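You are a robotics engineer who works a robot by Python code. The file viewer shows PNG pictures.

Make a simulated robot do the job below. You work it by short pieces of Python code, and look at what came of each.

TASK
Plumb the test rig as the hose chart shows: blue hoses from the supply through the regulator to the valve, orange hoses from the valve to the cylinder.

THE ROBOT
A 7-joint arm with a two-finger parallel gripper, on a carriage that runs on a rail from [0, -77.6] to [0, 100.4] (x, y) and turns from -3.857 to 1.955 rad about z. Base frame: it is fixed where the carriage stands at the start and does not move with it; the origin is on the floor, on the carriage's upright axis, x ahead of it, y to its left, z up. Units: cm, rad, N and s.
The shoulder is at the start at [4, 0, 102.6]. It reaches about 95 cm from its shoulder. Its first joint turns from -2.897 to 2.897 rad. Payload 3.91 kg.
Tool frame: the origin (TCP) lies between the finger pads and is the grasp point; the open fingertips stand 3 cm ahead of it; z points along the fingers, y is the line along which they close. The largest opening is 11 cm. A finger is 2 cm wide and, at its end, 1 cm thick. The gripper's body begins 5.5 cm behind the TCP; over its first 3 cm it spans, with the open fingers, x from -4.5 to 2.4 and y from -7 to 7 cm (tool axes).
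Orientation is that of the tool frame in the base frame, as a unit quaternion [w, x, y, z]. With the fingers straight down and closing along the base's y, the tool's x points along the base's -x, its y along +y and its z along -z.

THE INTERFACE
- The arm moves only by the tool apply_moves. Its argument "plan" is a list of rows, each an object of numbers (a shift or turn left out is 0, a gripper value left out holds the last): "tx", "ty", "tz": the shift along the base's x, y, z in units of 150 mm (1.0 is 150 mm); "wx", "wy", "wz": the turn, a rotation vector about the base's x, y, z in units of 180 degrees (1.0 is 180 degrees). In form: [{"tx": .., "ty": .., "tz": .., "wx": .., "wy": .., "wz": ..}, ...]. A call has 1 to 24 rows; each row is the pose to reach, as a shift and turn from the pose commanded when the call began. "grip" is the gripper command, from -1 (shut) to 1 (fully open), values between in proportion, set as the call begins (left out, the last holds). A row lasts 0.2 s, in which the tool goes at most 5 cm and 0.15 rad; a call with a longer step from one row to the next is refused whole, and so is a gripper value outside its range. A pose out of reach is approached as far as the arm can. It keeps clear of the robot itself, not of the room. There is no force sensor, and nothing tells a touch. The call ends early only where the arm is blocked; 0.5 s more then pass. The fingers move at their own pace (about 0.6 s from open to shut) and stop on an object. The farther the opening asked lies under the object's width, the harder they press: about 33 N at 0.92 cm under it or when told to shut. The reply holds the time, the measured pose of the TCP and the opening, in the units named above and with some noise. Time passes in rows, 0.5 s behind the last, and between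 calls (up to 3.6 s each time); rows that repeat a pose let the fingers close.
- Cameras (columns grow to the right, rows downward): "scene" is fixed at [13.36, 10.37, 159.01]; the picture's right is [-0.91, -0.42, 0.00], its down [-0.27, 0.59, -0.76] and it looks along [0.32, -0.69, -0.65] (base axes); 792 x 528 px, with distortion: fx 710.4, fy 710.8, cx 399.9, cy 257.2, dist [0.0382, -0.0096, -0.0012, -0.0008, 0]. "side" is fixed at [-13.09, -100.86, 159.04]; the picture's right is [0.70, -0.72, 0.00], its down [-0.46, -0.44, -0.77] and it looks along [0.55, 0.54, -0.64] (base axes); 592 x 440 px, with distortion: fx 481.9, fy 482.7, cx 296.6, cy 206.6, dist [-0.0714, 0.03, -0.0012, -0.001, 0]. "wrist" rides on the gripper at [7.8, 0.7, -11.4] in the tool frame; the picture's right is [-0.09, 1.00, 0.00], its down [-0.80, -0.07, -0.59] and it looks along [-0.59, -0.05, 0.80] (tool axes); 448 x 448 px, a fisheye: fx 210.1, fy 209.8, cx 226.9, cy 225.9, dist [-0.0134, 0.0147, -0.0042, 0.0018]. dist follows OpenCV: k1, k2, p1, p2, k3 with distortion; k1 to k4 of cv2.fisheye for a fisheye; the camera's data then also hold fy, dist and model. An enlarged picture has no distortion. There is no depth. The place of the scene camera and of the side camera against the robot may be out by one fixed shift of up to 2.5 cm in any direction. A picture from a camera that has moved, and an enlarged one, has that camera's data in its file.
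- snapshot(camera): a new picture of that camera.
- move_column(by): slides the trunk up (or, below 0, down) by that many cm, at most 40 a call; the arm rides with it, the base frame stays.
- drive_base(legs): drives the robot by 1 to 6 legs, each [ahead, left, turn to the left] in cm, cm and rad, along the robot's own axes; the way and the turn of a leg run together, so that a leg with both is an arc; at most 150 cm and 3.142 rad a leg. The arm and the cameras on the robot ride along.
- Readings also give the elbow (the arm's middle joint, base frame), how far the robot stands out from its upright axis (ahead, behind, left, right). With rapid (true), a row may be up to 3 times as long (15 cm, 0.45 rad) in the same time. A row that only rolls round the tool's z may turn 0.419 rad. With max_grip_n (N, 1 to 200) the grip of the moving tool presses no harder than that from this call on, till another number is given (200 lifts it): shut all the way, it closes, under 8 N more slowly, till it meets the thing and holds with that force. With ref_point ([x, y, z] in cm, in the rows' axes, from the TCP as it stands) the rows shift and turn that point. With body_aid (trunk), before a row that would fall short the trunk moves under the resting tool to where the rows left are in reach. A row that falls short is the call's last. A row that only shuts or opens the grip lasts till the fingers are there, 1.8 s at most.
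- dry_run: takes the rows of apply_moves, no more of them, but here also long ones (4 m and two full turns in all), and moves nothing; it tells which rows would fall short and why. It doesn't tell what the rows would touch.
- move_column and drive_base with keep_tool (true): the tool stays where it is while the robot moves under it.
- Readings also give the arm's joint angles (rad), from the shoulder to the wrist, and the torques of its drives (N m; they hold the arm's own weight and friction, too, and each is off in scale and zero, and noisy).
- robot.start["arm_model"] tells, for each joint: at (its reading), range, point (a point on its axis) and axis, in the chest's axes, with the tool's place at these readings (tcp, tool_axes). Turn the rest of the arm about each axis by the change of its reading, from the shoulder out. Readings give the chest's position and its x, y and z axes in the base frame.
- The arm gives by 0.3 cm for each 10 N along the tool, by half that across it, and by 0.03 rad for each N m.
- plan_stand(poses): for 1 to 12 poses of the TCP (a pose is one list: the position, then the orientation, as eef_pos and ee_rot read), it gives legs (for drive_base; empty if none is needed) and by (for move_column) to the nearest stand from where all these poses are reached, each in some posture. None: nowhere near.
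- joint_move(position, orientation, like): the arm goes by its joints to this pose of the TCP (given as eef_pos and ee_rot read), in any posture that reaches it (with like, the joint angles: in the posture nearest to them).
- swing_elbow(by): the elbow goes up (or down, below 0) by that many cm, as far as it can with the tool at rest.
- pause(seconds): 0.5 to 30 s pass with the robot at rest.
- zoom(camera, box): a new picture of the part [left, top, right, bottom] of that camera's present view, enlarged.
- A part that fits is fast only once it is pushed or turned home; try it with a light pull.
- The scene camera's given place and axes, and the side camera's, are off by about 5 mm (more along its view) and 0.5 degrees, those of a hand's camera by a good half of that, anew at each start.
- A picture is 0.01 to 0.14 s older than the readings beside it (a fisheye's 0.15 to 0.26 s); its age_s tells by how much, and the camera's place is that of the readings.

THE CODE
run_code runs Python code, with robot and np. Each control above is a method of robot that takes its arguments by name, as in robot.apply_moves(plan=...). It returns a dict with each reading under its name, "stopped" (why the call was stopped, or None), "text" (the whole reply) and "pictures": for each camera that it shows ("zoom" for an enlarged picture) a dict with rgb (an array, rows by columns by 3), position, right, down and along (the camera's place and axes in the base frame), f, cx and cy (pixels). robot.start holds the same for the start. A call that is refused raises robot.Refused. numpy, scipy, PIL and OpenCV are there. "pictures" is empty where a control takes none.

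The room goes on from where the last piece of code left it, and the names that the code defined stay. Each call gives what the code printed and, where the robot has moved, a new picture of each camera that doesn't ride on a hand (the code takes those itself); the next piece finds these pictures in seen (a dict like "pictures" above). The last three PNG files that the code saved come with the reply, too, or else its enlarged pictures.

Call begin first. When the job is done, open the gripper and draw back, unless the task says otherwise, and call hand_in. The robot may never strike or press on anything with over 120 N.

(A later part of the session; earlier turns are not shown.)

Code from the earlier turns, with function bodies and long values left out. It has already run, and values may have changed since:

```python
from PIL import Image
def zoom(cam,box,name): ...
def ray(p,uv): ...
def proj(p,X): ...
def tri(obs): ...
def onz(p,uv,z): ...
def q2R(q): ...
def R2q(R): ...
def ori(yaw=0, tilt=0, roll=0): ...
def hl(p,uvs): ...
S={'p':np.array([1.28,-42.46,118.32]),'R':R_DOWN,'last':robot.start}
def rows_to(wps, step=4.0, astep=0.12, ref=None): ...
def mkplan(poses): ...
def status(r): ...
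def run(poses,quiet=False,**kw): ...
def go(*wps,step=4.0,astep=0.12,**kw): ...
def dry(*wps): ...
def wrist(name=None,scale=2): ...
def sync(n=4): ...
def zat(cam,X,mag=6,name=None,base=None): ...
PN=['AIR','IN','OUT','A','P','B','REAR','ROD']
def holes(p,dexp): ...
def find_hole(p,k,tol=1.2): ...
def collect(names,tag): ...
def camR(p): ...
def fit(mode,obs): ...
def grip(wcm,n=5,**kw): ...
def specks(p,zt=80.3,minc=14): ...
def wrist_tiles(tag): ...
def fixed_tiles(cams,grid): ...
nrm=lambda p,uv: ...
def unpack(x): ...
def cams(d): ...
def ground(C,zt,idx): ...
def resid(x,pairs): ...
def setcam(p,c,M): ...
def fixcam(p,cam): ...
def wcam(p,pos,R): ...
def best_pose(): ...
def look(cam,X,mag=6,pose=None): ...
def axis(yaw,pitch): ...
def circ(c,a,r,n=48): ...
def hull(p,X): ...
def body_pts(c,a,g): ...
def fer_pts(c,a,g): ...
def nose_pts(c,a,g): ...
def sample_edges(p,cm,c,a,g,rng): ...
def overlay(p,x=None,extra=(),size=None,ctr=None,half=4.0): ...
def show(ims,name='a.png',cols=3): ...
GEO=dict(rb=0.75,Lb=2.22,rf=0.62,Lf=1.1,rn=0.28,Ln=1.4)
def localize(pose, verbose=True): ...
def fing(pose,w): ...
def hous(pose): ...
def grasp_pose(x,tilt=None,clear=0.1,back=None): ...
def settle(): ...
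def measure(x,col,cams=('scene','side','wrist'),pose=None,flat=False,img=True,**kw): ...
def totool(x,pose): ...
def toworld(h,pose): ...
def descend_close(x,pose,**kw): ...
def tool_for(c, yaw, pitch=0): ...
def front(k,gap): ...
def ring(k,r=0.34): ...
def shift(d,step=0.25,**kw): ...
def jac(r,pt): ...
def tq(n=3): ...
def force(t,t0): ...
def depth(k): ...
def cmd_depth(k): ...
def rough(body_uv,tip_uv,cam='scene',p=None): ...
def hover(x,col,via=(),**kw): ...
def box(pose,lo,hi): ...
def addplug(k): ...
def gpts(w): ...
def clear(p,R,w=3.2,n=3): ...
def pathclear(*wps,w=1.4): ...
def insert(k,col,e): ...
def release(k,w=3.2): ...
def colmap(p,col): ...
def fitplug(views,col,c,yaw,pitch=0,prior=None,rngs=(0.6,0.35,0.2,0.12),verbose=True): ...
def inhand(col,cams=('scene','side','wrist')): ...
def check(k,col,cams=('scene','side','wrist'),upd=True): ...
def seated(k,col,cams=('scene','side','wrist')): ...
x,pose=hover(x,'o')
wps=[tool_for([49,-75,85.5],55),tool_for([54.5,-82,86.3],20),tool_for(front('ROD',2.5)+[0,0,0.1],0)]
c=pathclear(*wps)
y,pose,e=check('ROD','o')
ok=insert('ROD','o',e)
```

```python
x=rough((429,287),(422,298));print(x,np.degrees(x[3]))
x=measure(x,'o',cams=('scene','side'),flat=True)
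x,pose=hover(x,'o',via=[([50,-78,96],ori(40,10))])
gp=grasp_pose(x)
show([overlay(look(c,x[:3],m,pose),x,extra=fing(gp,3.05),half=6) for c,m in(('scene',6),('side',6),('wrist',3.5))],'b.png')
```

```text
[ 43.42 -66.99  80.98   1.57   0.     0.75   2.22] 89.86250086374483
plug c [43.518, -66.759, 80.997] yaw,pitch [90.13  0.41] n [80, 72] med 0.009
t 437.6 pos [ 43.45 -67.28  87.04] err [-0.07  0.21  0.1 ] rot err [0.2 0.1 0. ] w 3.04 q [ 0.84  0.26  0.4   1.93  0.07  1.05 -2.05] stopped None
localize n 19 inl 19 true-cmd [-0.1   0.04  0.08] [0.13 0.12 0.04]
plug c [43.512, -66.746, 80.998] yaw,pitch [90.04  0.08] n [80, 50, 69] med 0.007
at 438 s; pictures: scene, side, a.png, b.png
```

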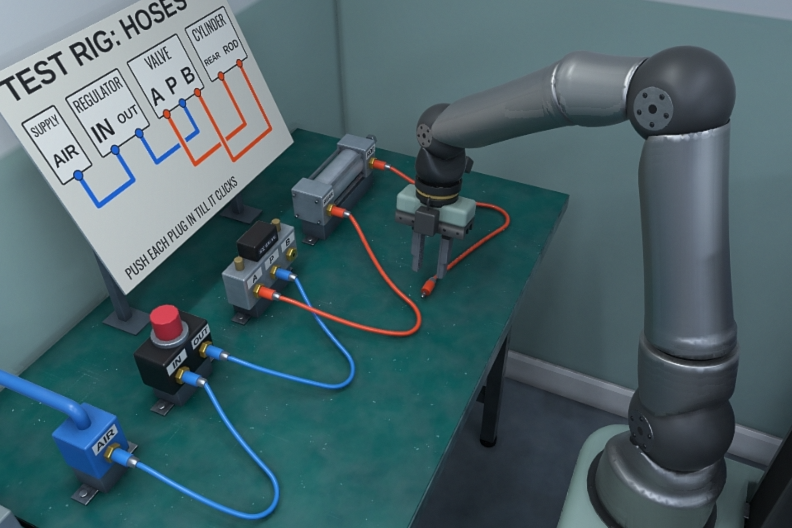

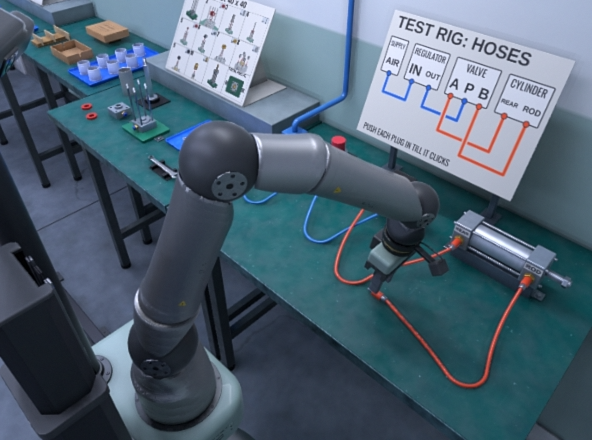

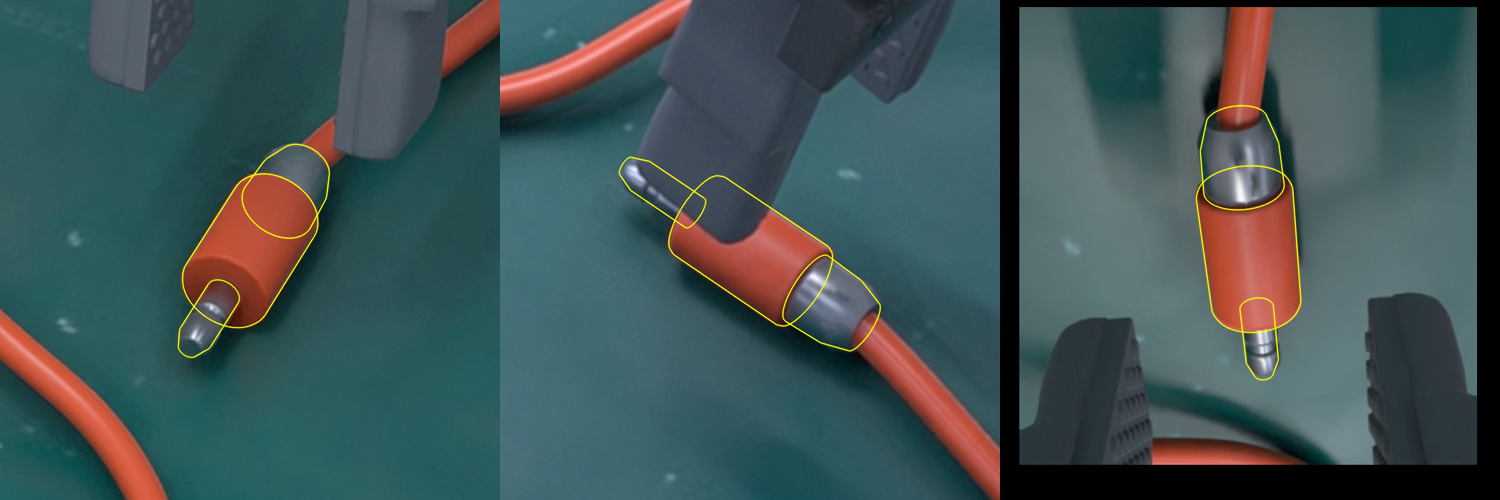

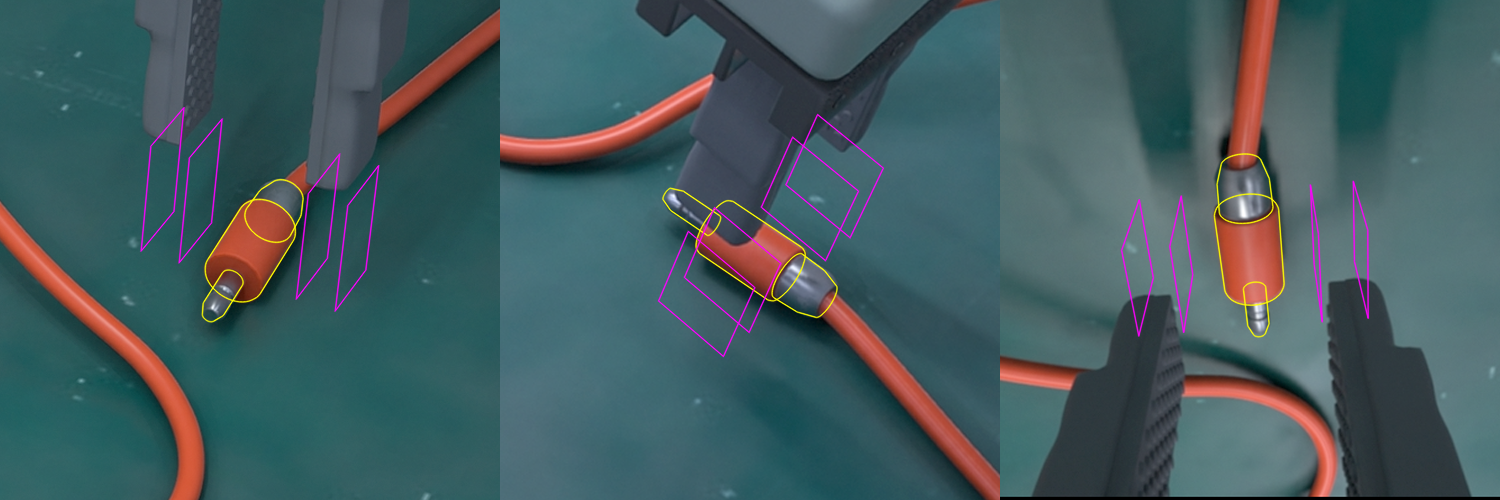

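```python
descend_close(x,pose)
go((S['p']+[0,0,2.5],S['R']),step=1)
y,pose=inhand('o')
assert 1.2<S['last']['width']<1.5
wps=[tool_for([44,-66.5,88],85),tool_for([50,-63.5,89.5],48),tool_for([56,-60.3,89],10)]
c=pathclear(*wps);print(c);assert c[1]>1.5
go(*wps,step=1.0,astep=0.06);robot.pause(seconds=2);wrist('w5');
```

```text
localize n 16 inl 16 true-cmd [-0.14  0.03 -0.01] [0.14 0.12 0.1 ]
localize n 15 inl 15 true-cmd [-0.13  0.08 -0.03] [0.18 0.14 0.1 ]
miss [ 0.01  0.05 -0.01]
t 442.4 pos [ 43.48 -67.53  83.32] err [-0.17 -0.02 -0.14] rot err [0.3 0.2 0.1] w 1.36 q [ 0.83  0.32  0.39  1.97  0.05  0.96 -2.04] stopped None
expected in hand (array([-0.24, -0.  ,  2.52]), array([-0.98, -0.  ,  0.18]))
t 443.5 pos [ 43.51 -67.39  85.88] err [-0.14  0.12 -0.08] rot err [0.3 0.2 0.1] w 1.36 q [ 0.83  0.28  0.39  1.94  0.06  1.02 -2.05] stopped None
localize n 18 inl 18 true-cmd [-0.15 -0.02  0.03] [0.16 0.13 0.12]
plug c [43.54, -66.827, 83.566] yaw,pitch [89.93 -0.62] n [54, 3, 65] med 0.011
in hand [-0.262, -0.049, 2.508] [-0.982, -0.004, 0.187]
('plugP', 4.79)
t 450.3 pos [ 55.19 -60.17  91.31] err [-0.09  0.21 -0.1 ] rot err [ 0.1 -0.1  0.2] w 1.36 q [ 0.42  0.3   0.24  1.73  0.    0.94 -0.38] stopped None
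at 452 s; pictures: scene, side, a.png, w5.png
```

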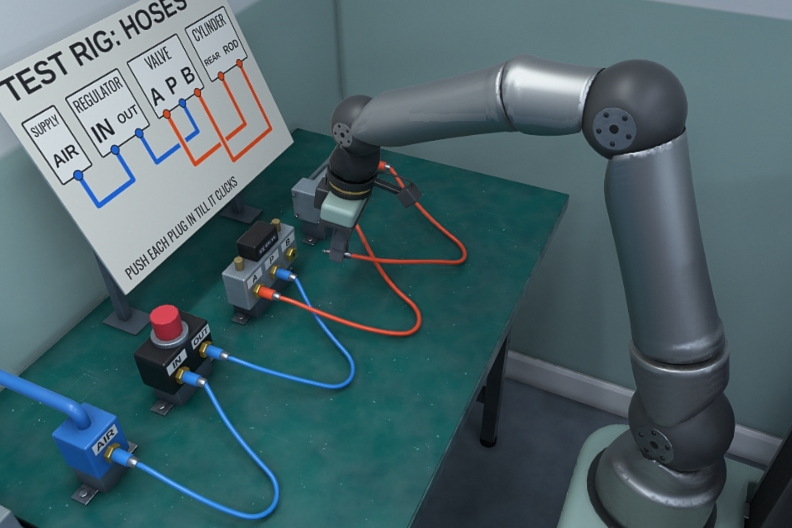

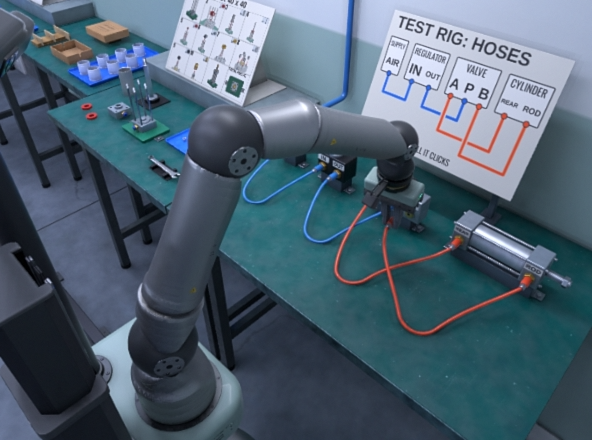

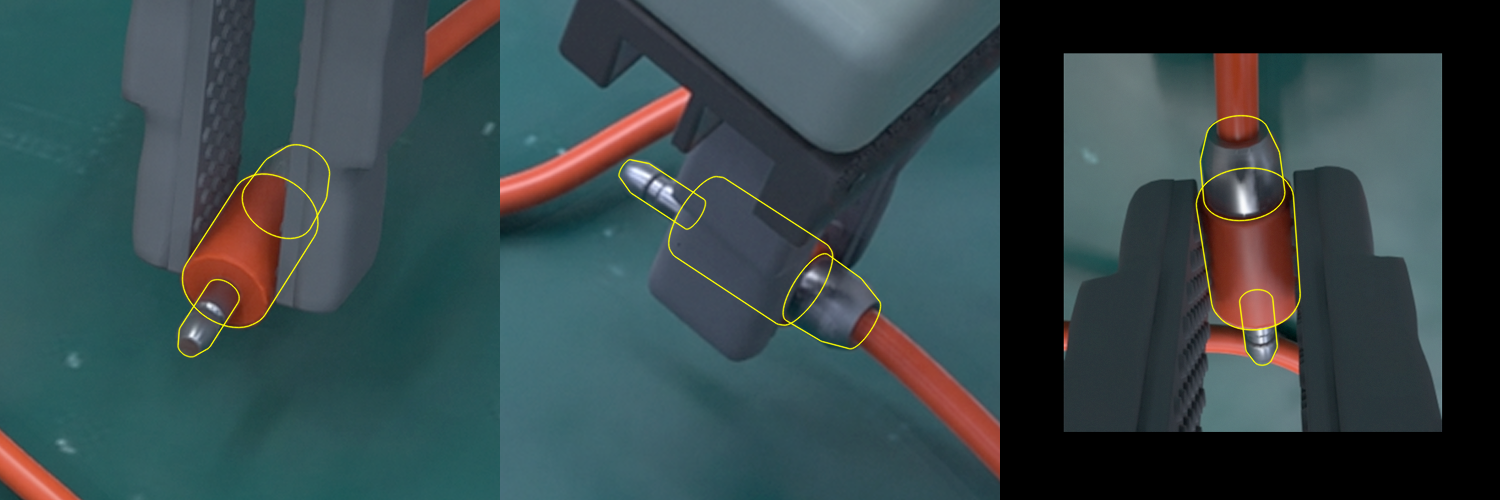

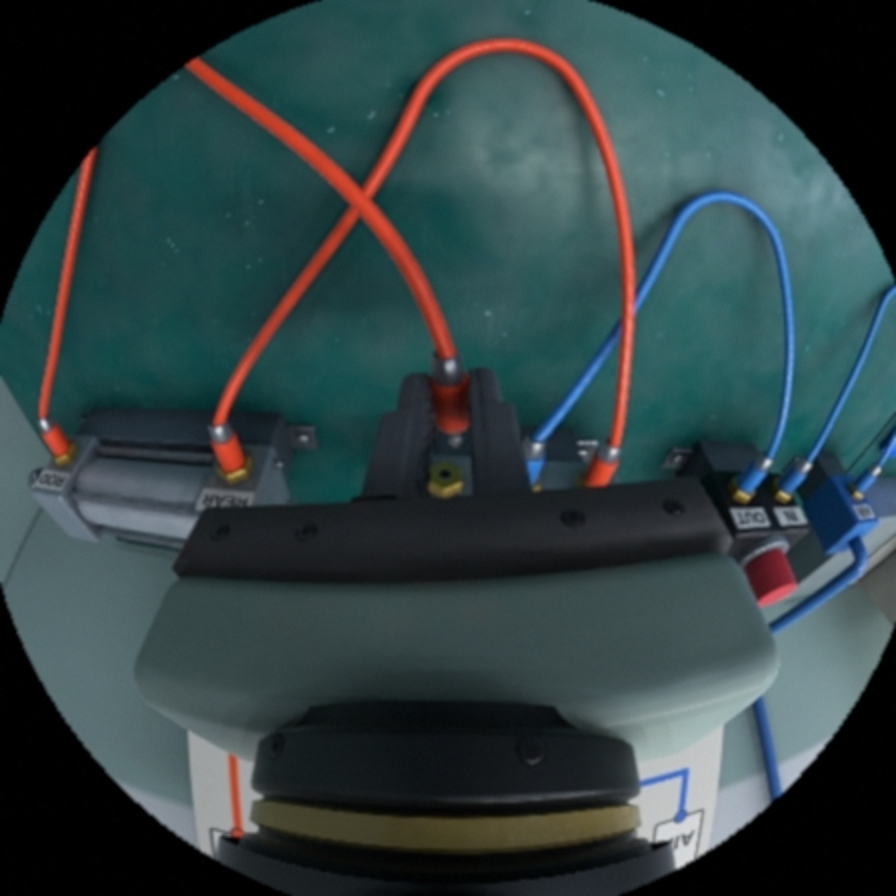

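```python
wps=[tool_for(front('B',1.6)+[0,0,1.3],0),tool_for(front('B',1.1),0),tool_for(front('B',0.7),0)]
c=pathclear(*wps);print(c,clear(*tool_for(front('B',-1.5),0)));assert c[1]>1
go(*wps,step=0.6,astep=0.05);robot.pause(seconds=1)
y,pose,e=check('B','o')
```

```text
('plugP', 1.76) [('hexB', 0.44), ('hexP', 0.82), ('plugP', 0.92)]
t 454.7 pos [ 59.72 -59.57  88.63] err [-0.01  0.11  0.01] rot err [ 0.2 -0.4 -0.1] w 1.36 q [ 0.33  0.42  0.18  1.63 -0.05  0.91 -0.13] stopped None
localize n 17 inl 17 true-cmd [-0.04  0.06 -0.02] [ 0.18 -0.23 -0.03]
plug c [60.402, -59.654, 86.202] yaw,pitch [0.01 0.33] n [7, 22, 69] med 0.019
in hand [-0.235, -0.039, 2.49] [-0.983, -0.003, 0.185] | tip-port [-0.758, 0.074, 0.006] | torques [0.49, -18.48, 1.55, -8.35, 0.23, -0.32, 0.09]
at 456 s; pictures: scene, side, a.png
```

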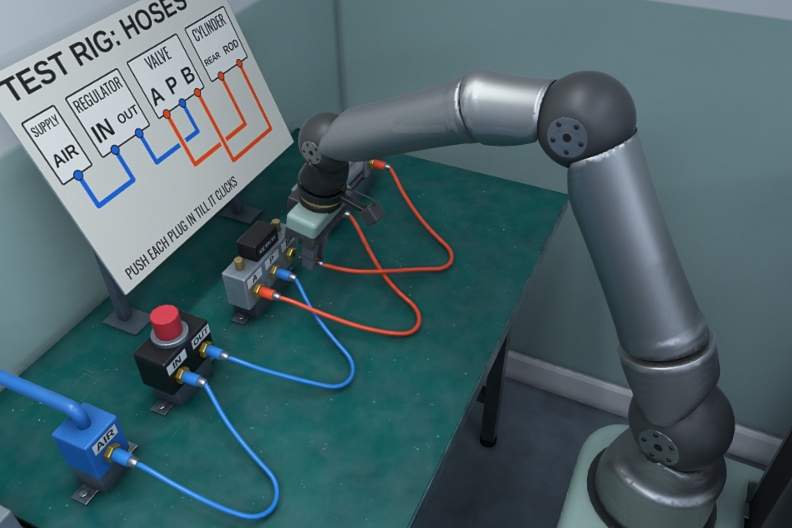

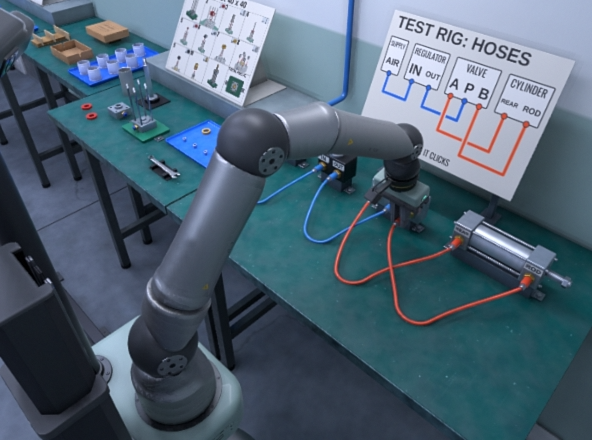

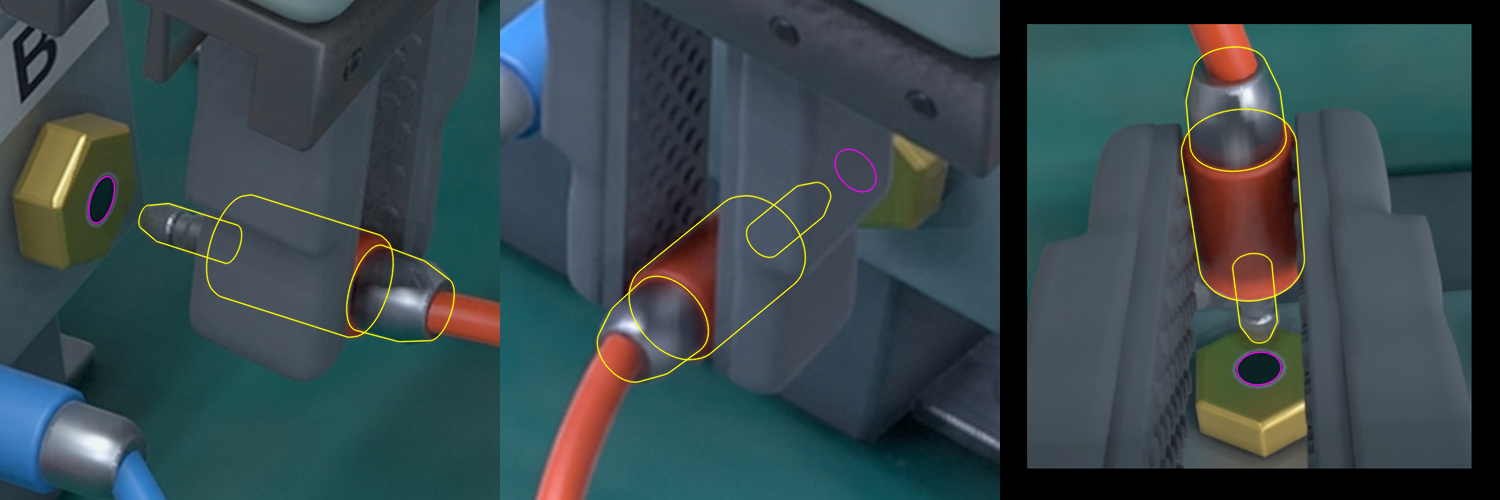

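```python
ok=insert('B','o',e);print(ok)
if ok:
    release('B',2.8);show(seated('B','o'))
```

```text
at mouth [-0.27  0.06 -0.02]
0.3 [ 0.32 -0.01  0.03] [ 1.21 -0.96 -0.02]
0.7 [ 0.53 -0.01  0.03] [ 5.09 -0.95  0.33]
1.1 [ 0.89 -0.01  0.04] [ 7.22 -1.13 -1.06]
1.4 [ 0.99 -0.01  0.04] [11.89 -1.49 -1.09]
1.65 [ 1.26 -0.01  0.04] [10.79 -0.82 -2.43]
1.9 [ 1.45 -0.    0.04] [11.99 -1.36 -0.47]
2.1 [ 1.46 -0.01  0.03] [18.14 -2.53 -0.61]
pull 1.5 [ 1.46 -0.01  0.04] [ 2.44 -2.26  0.46]
pull 1.15 [ 1.48 -0.01  0.02] [-8.68 -0.89  1.66]
True
home [ 1.46 -0.01  0.03]
t 479.7 pos [ 59.11 -59.68  94.41] err [ 0.02  0.13 -0.16] rot err [ 0.1 -0.2  0. ] w 2.86 q [ 0.33  0.36  0.18  1.55 -0.04  1.04 -0.15] stopped None
at 480 s; pictures: scene, side, a.png
```

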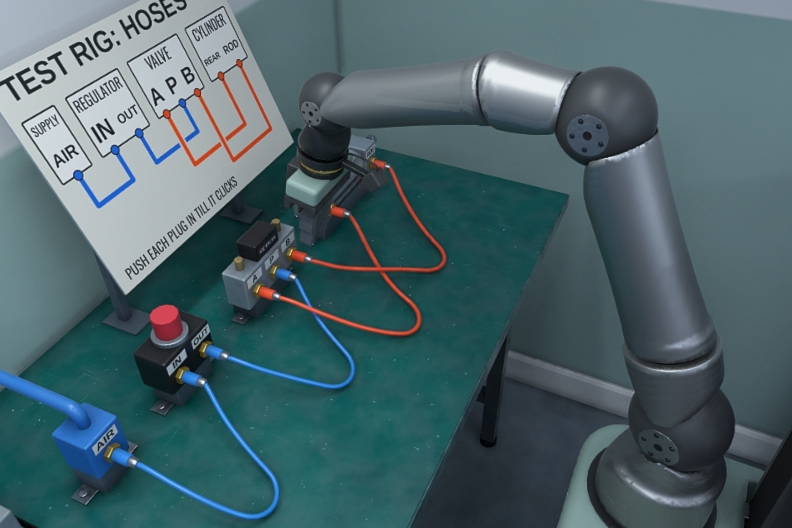

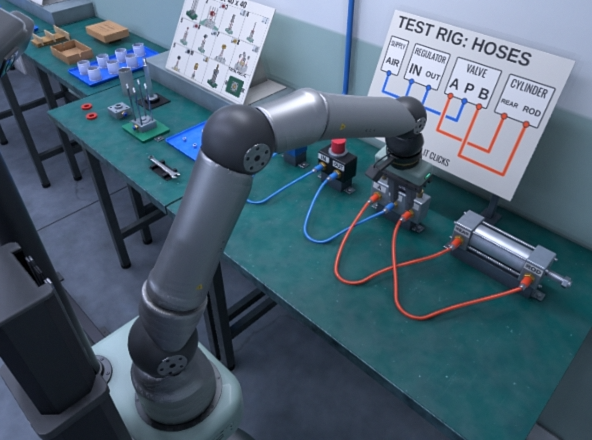

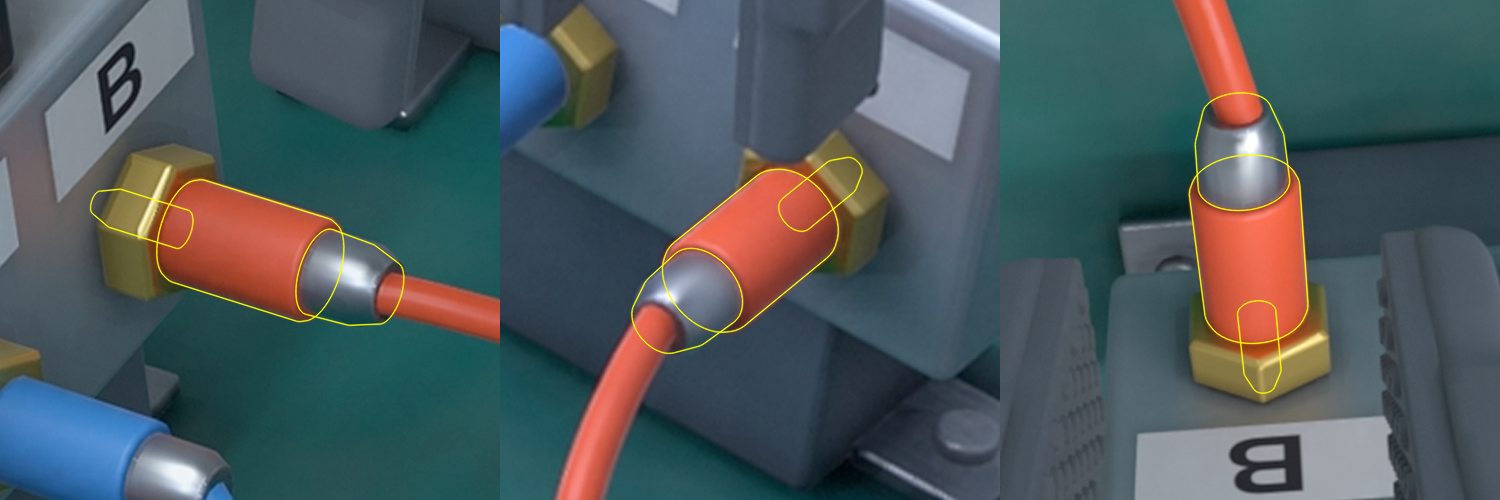

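```python
wps=[([52,-60,104],ori(0,5)),([38,-62,112],ori(0,0))]
dry(*wps);go(*wps,step=3);grip(11);S['last']=robot.pause(seconds=4)
ims=[]
for k in PN:
    x=np.r_[front(k,-1.47),0,0,GEO['rb'],GEO['Lb']]
    ims.append(overlay(look('scene',x[:3],6),x,half=4,size=380))
show(ims,'a.png',cols=4)
p=robot.zoom(camera='scene',box=[0,20,560,528])['pictures']['zoom'];Image.fromarray(p['rgb']).save('b.png')
wrist('w5');
```

```text
every row is in reach
t 482.6 pos [ 37.91 -61.92 111.99] err [-0.09  0.08 -0.01] rot err [ 0.  -0.5  0.2] w 2.86 q [ 0.44 -0.1   0.09  1.61  0.01  1.62 -0.35] stopped None
t 484.1 pos [ 37.9  -61.91 112.01] err [-0.1   0.09  0.01] rot err [ 0.  -0.5  0.2] w 10.99 q [ 0.44 -0.1   0.09  1.61  0.01  1.62 -0.35] stopped None
at 488 s; pictures: scene, side, a.png, b.png, w5.png
```

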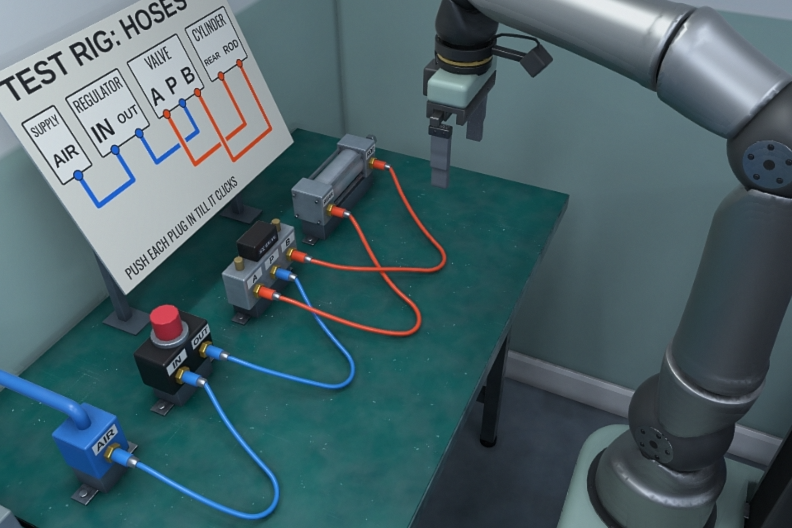

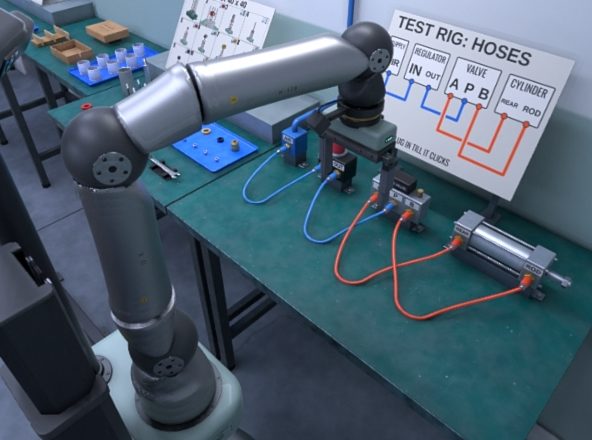

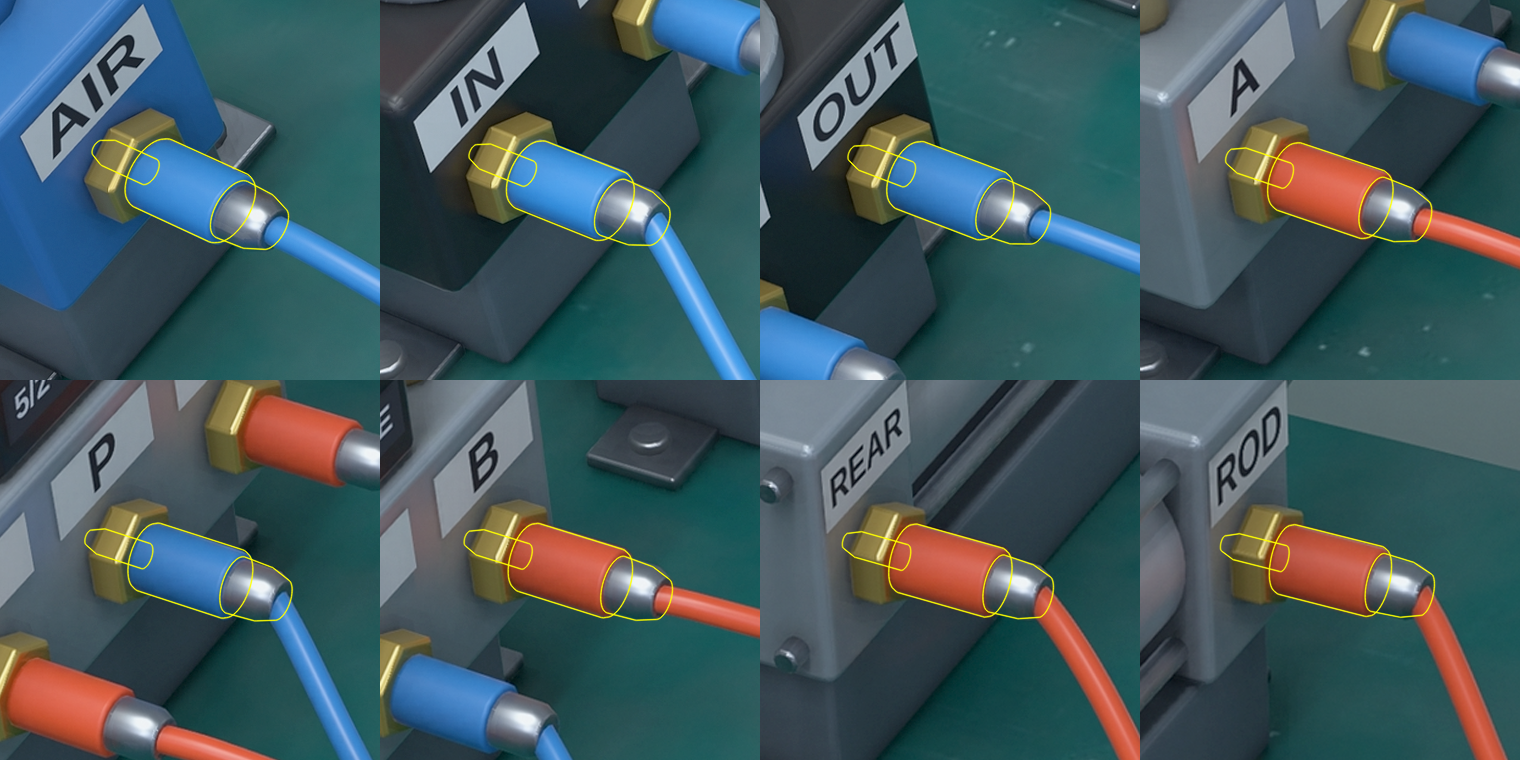

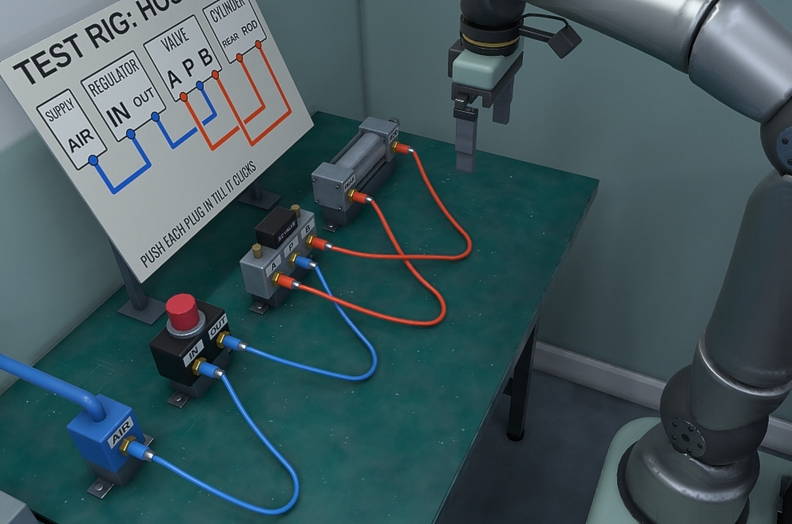

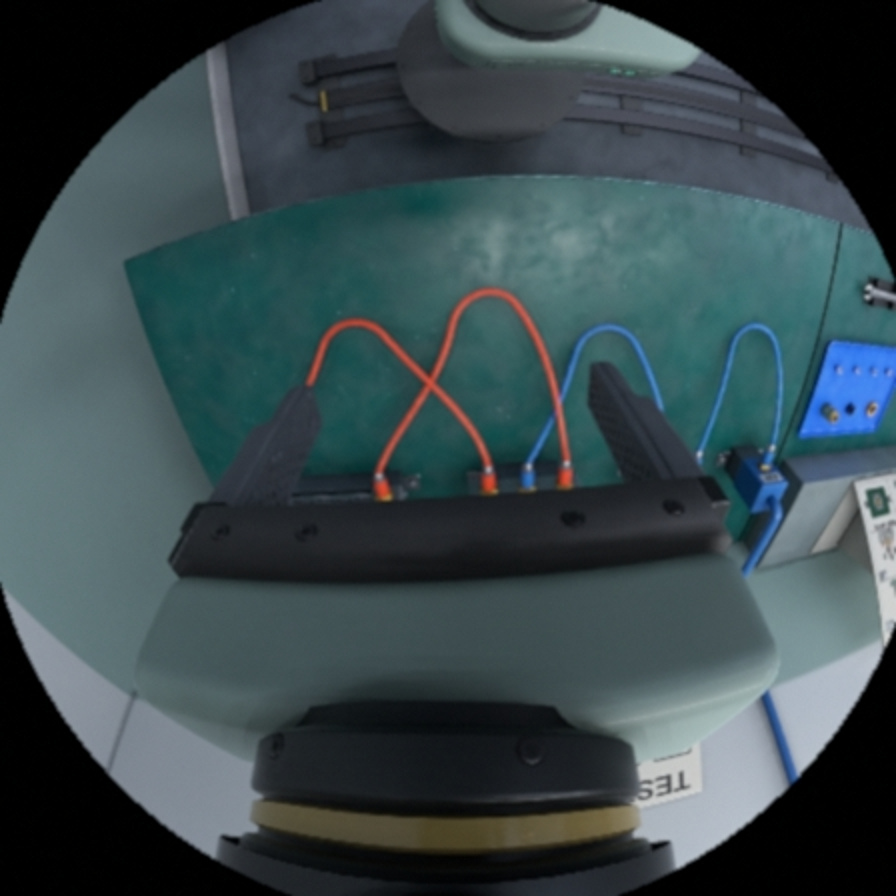

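Request:
hand_in()

```text
Handed in.
```

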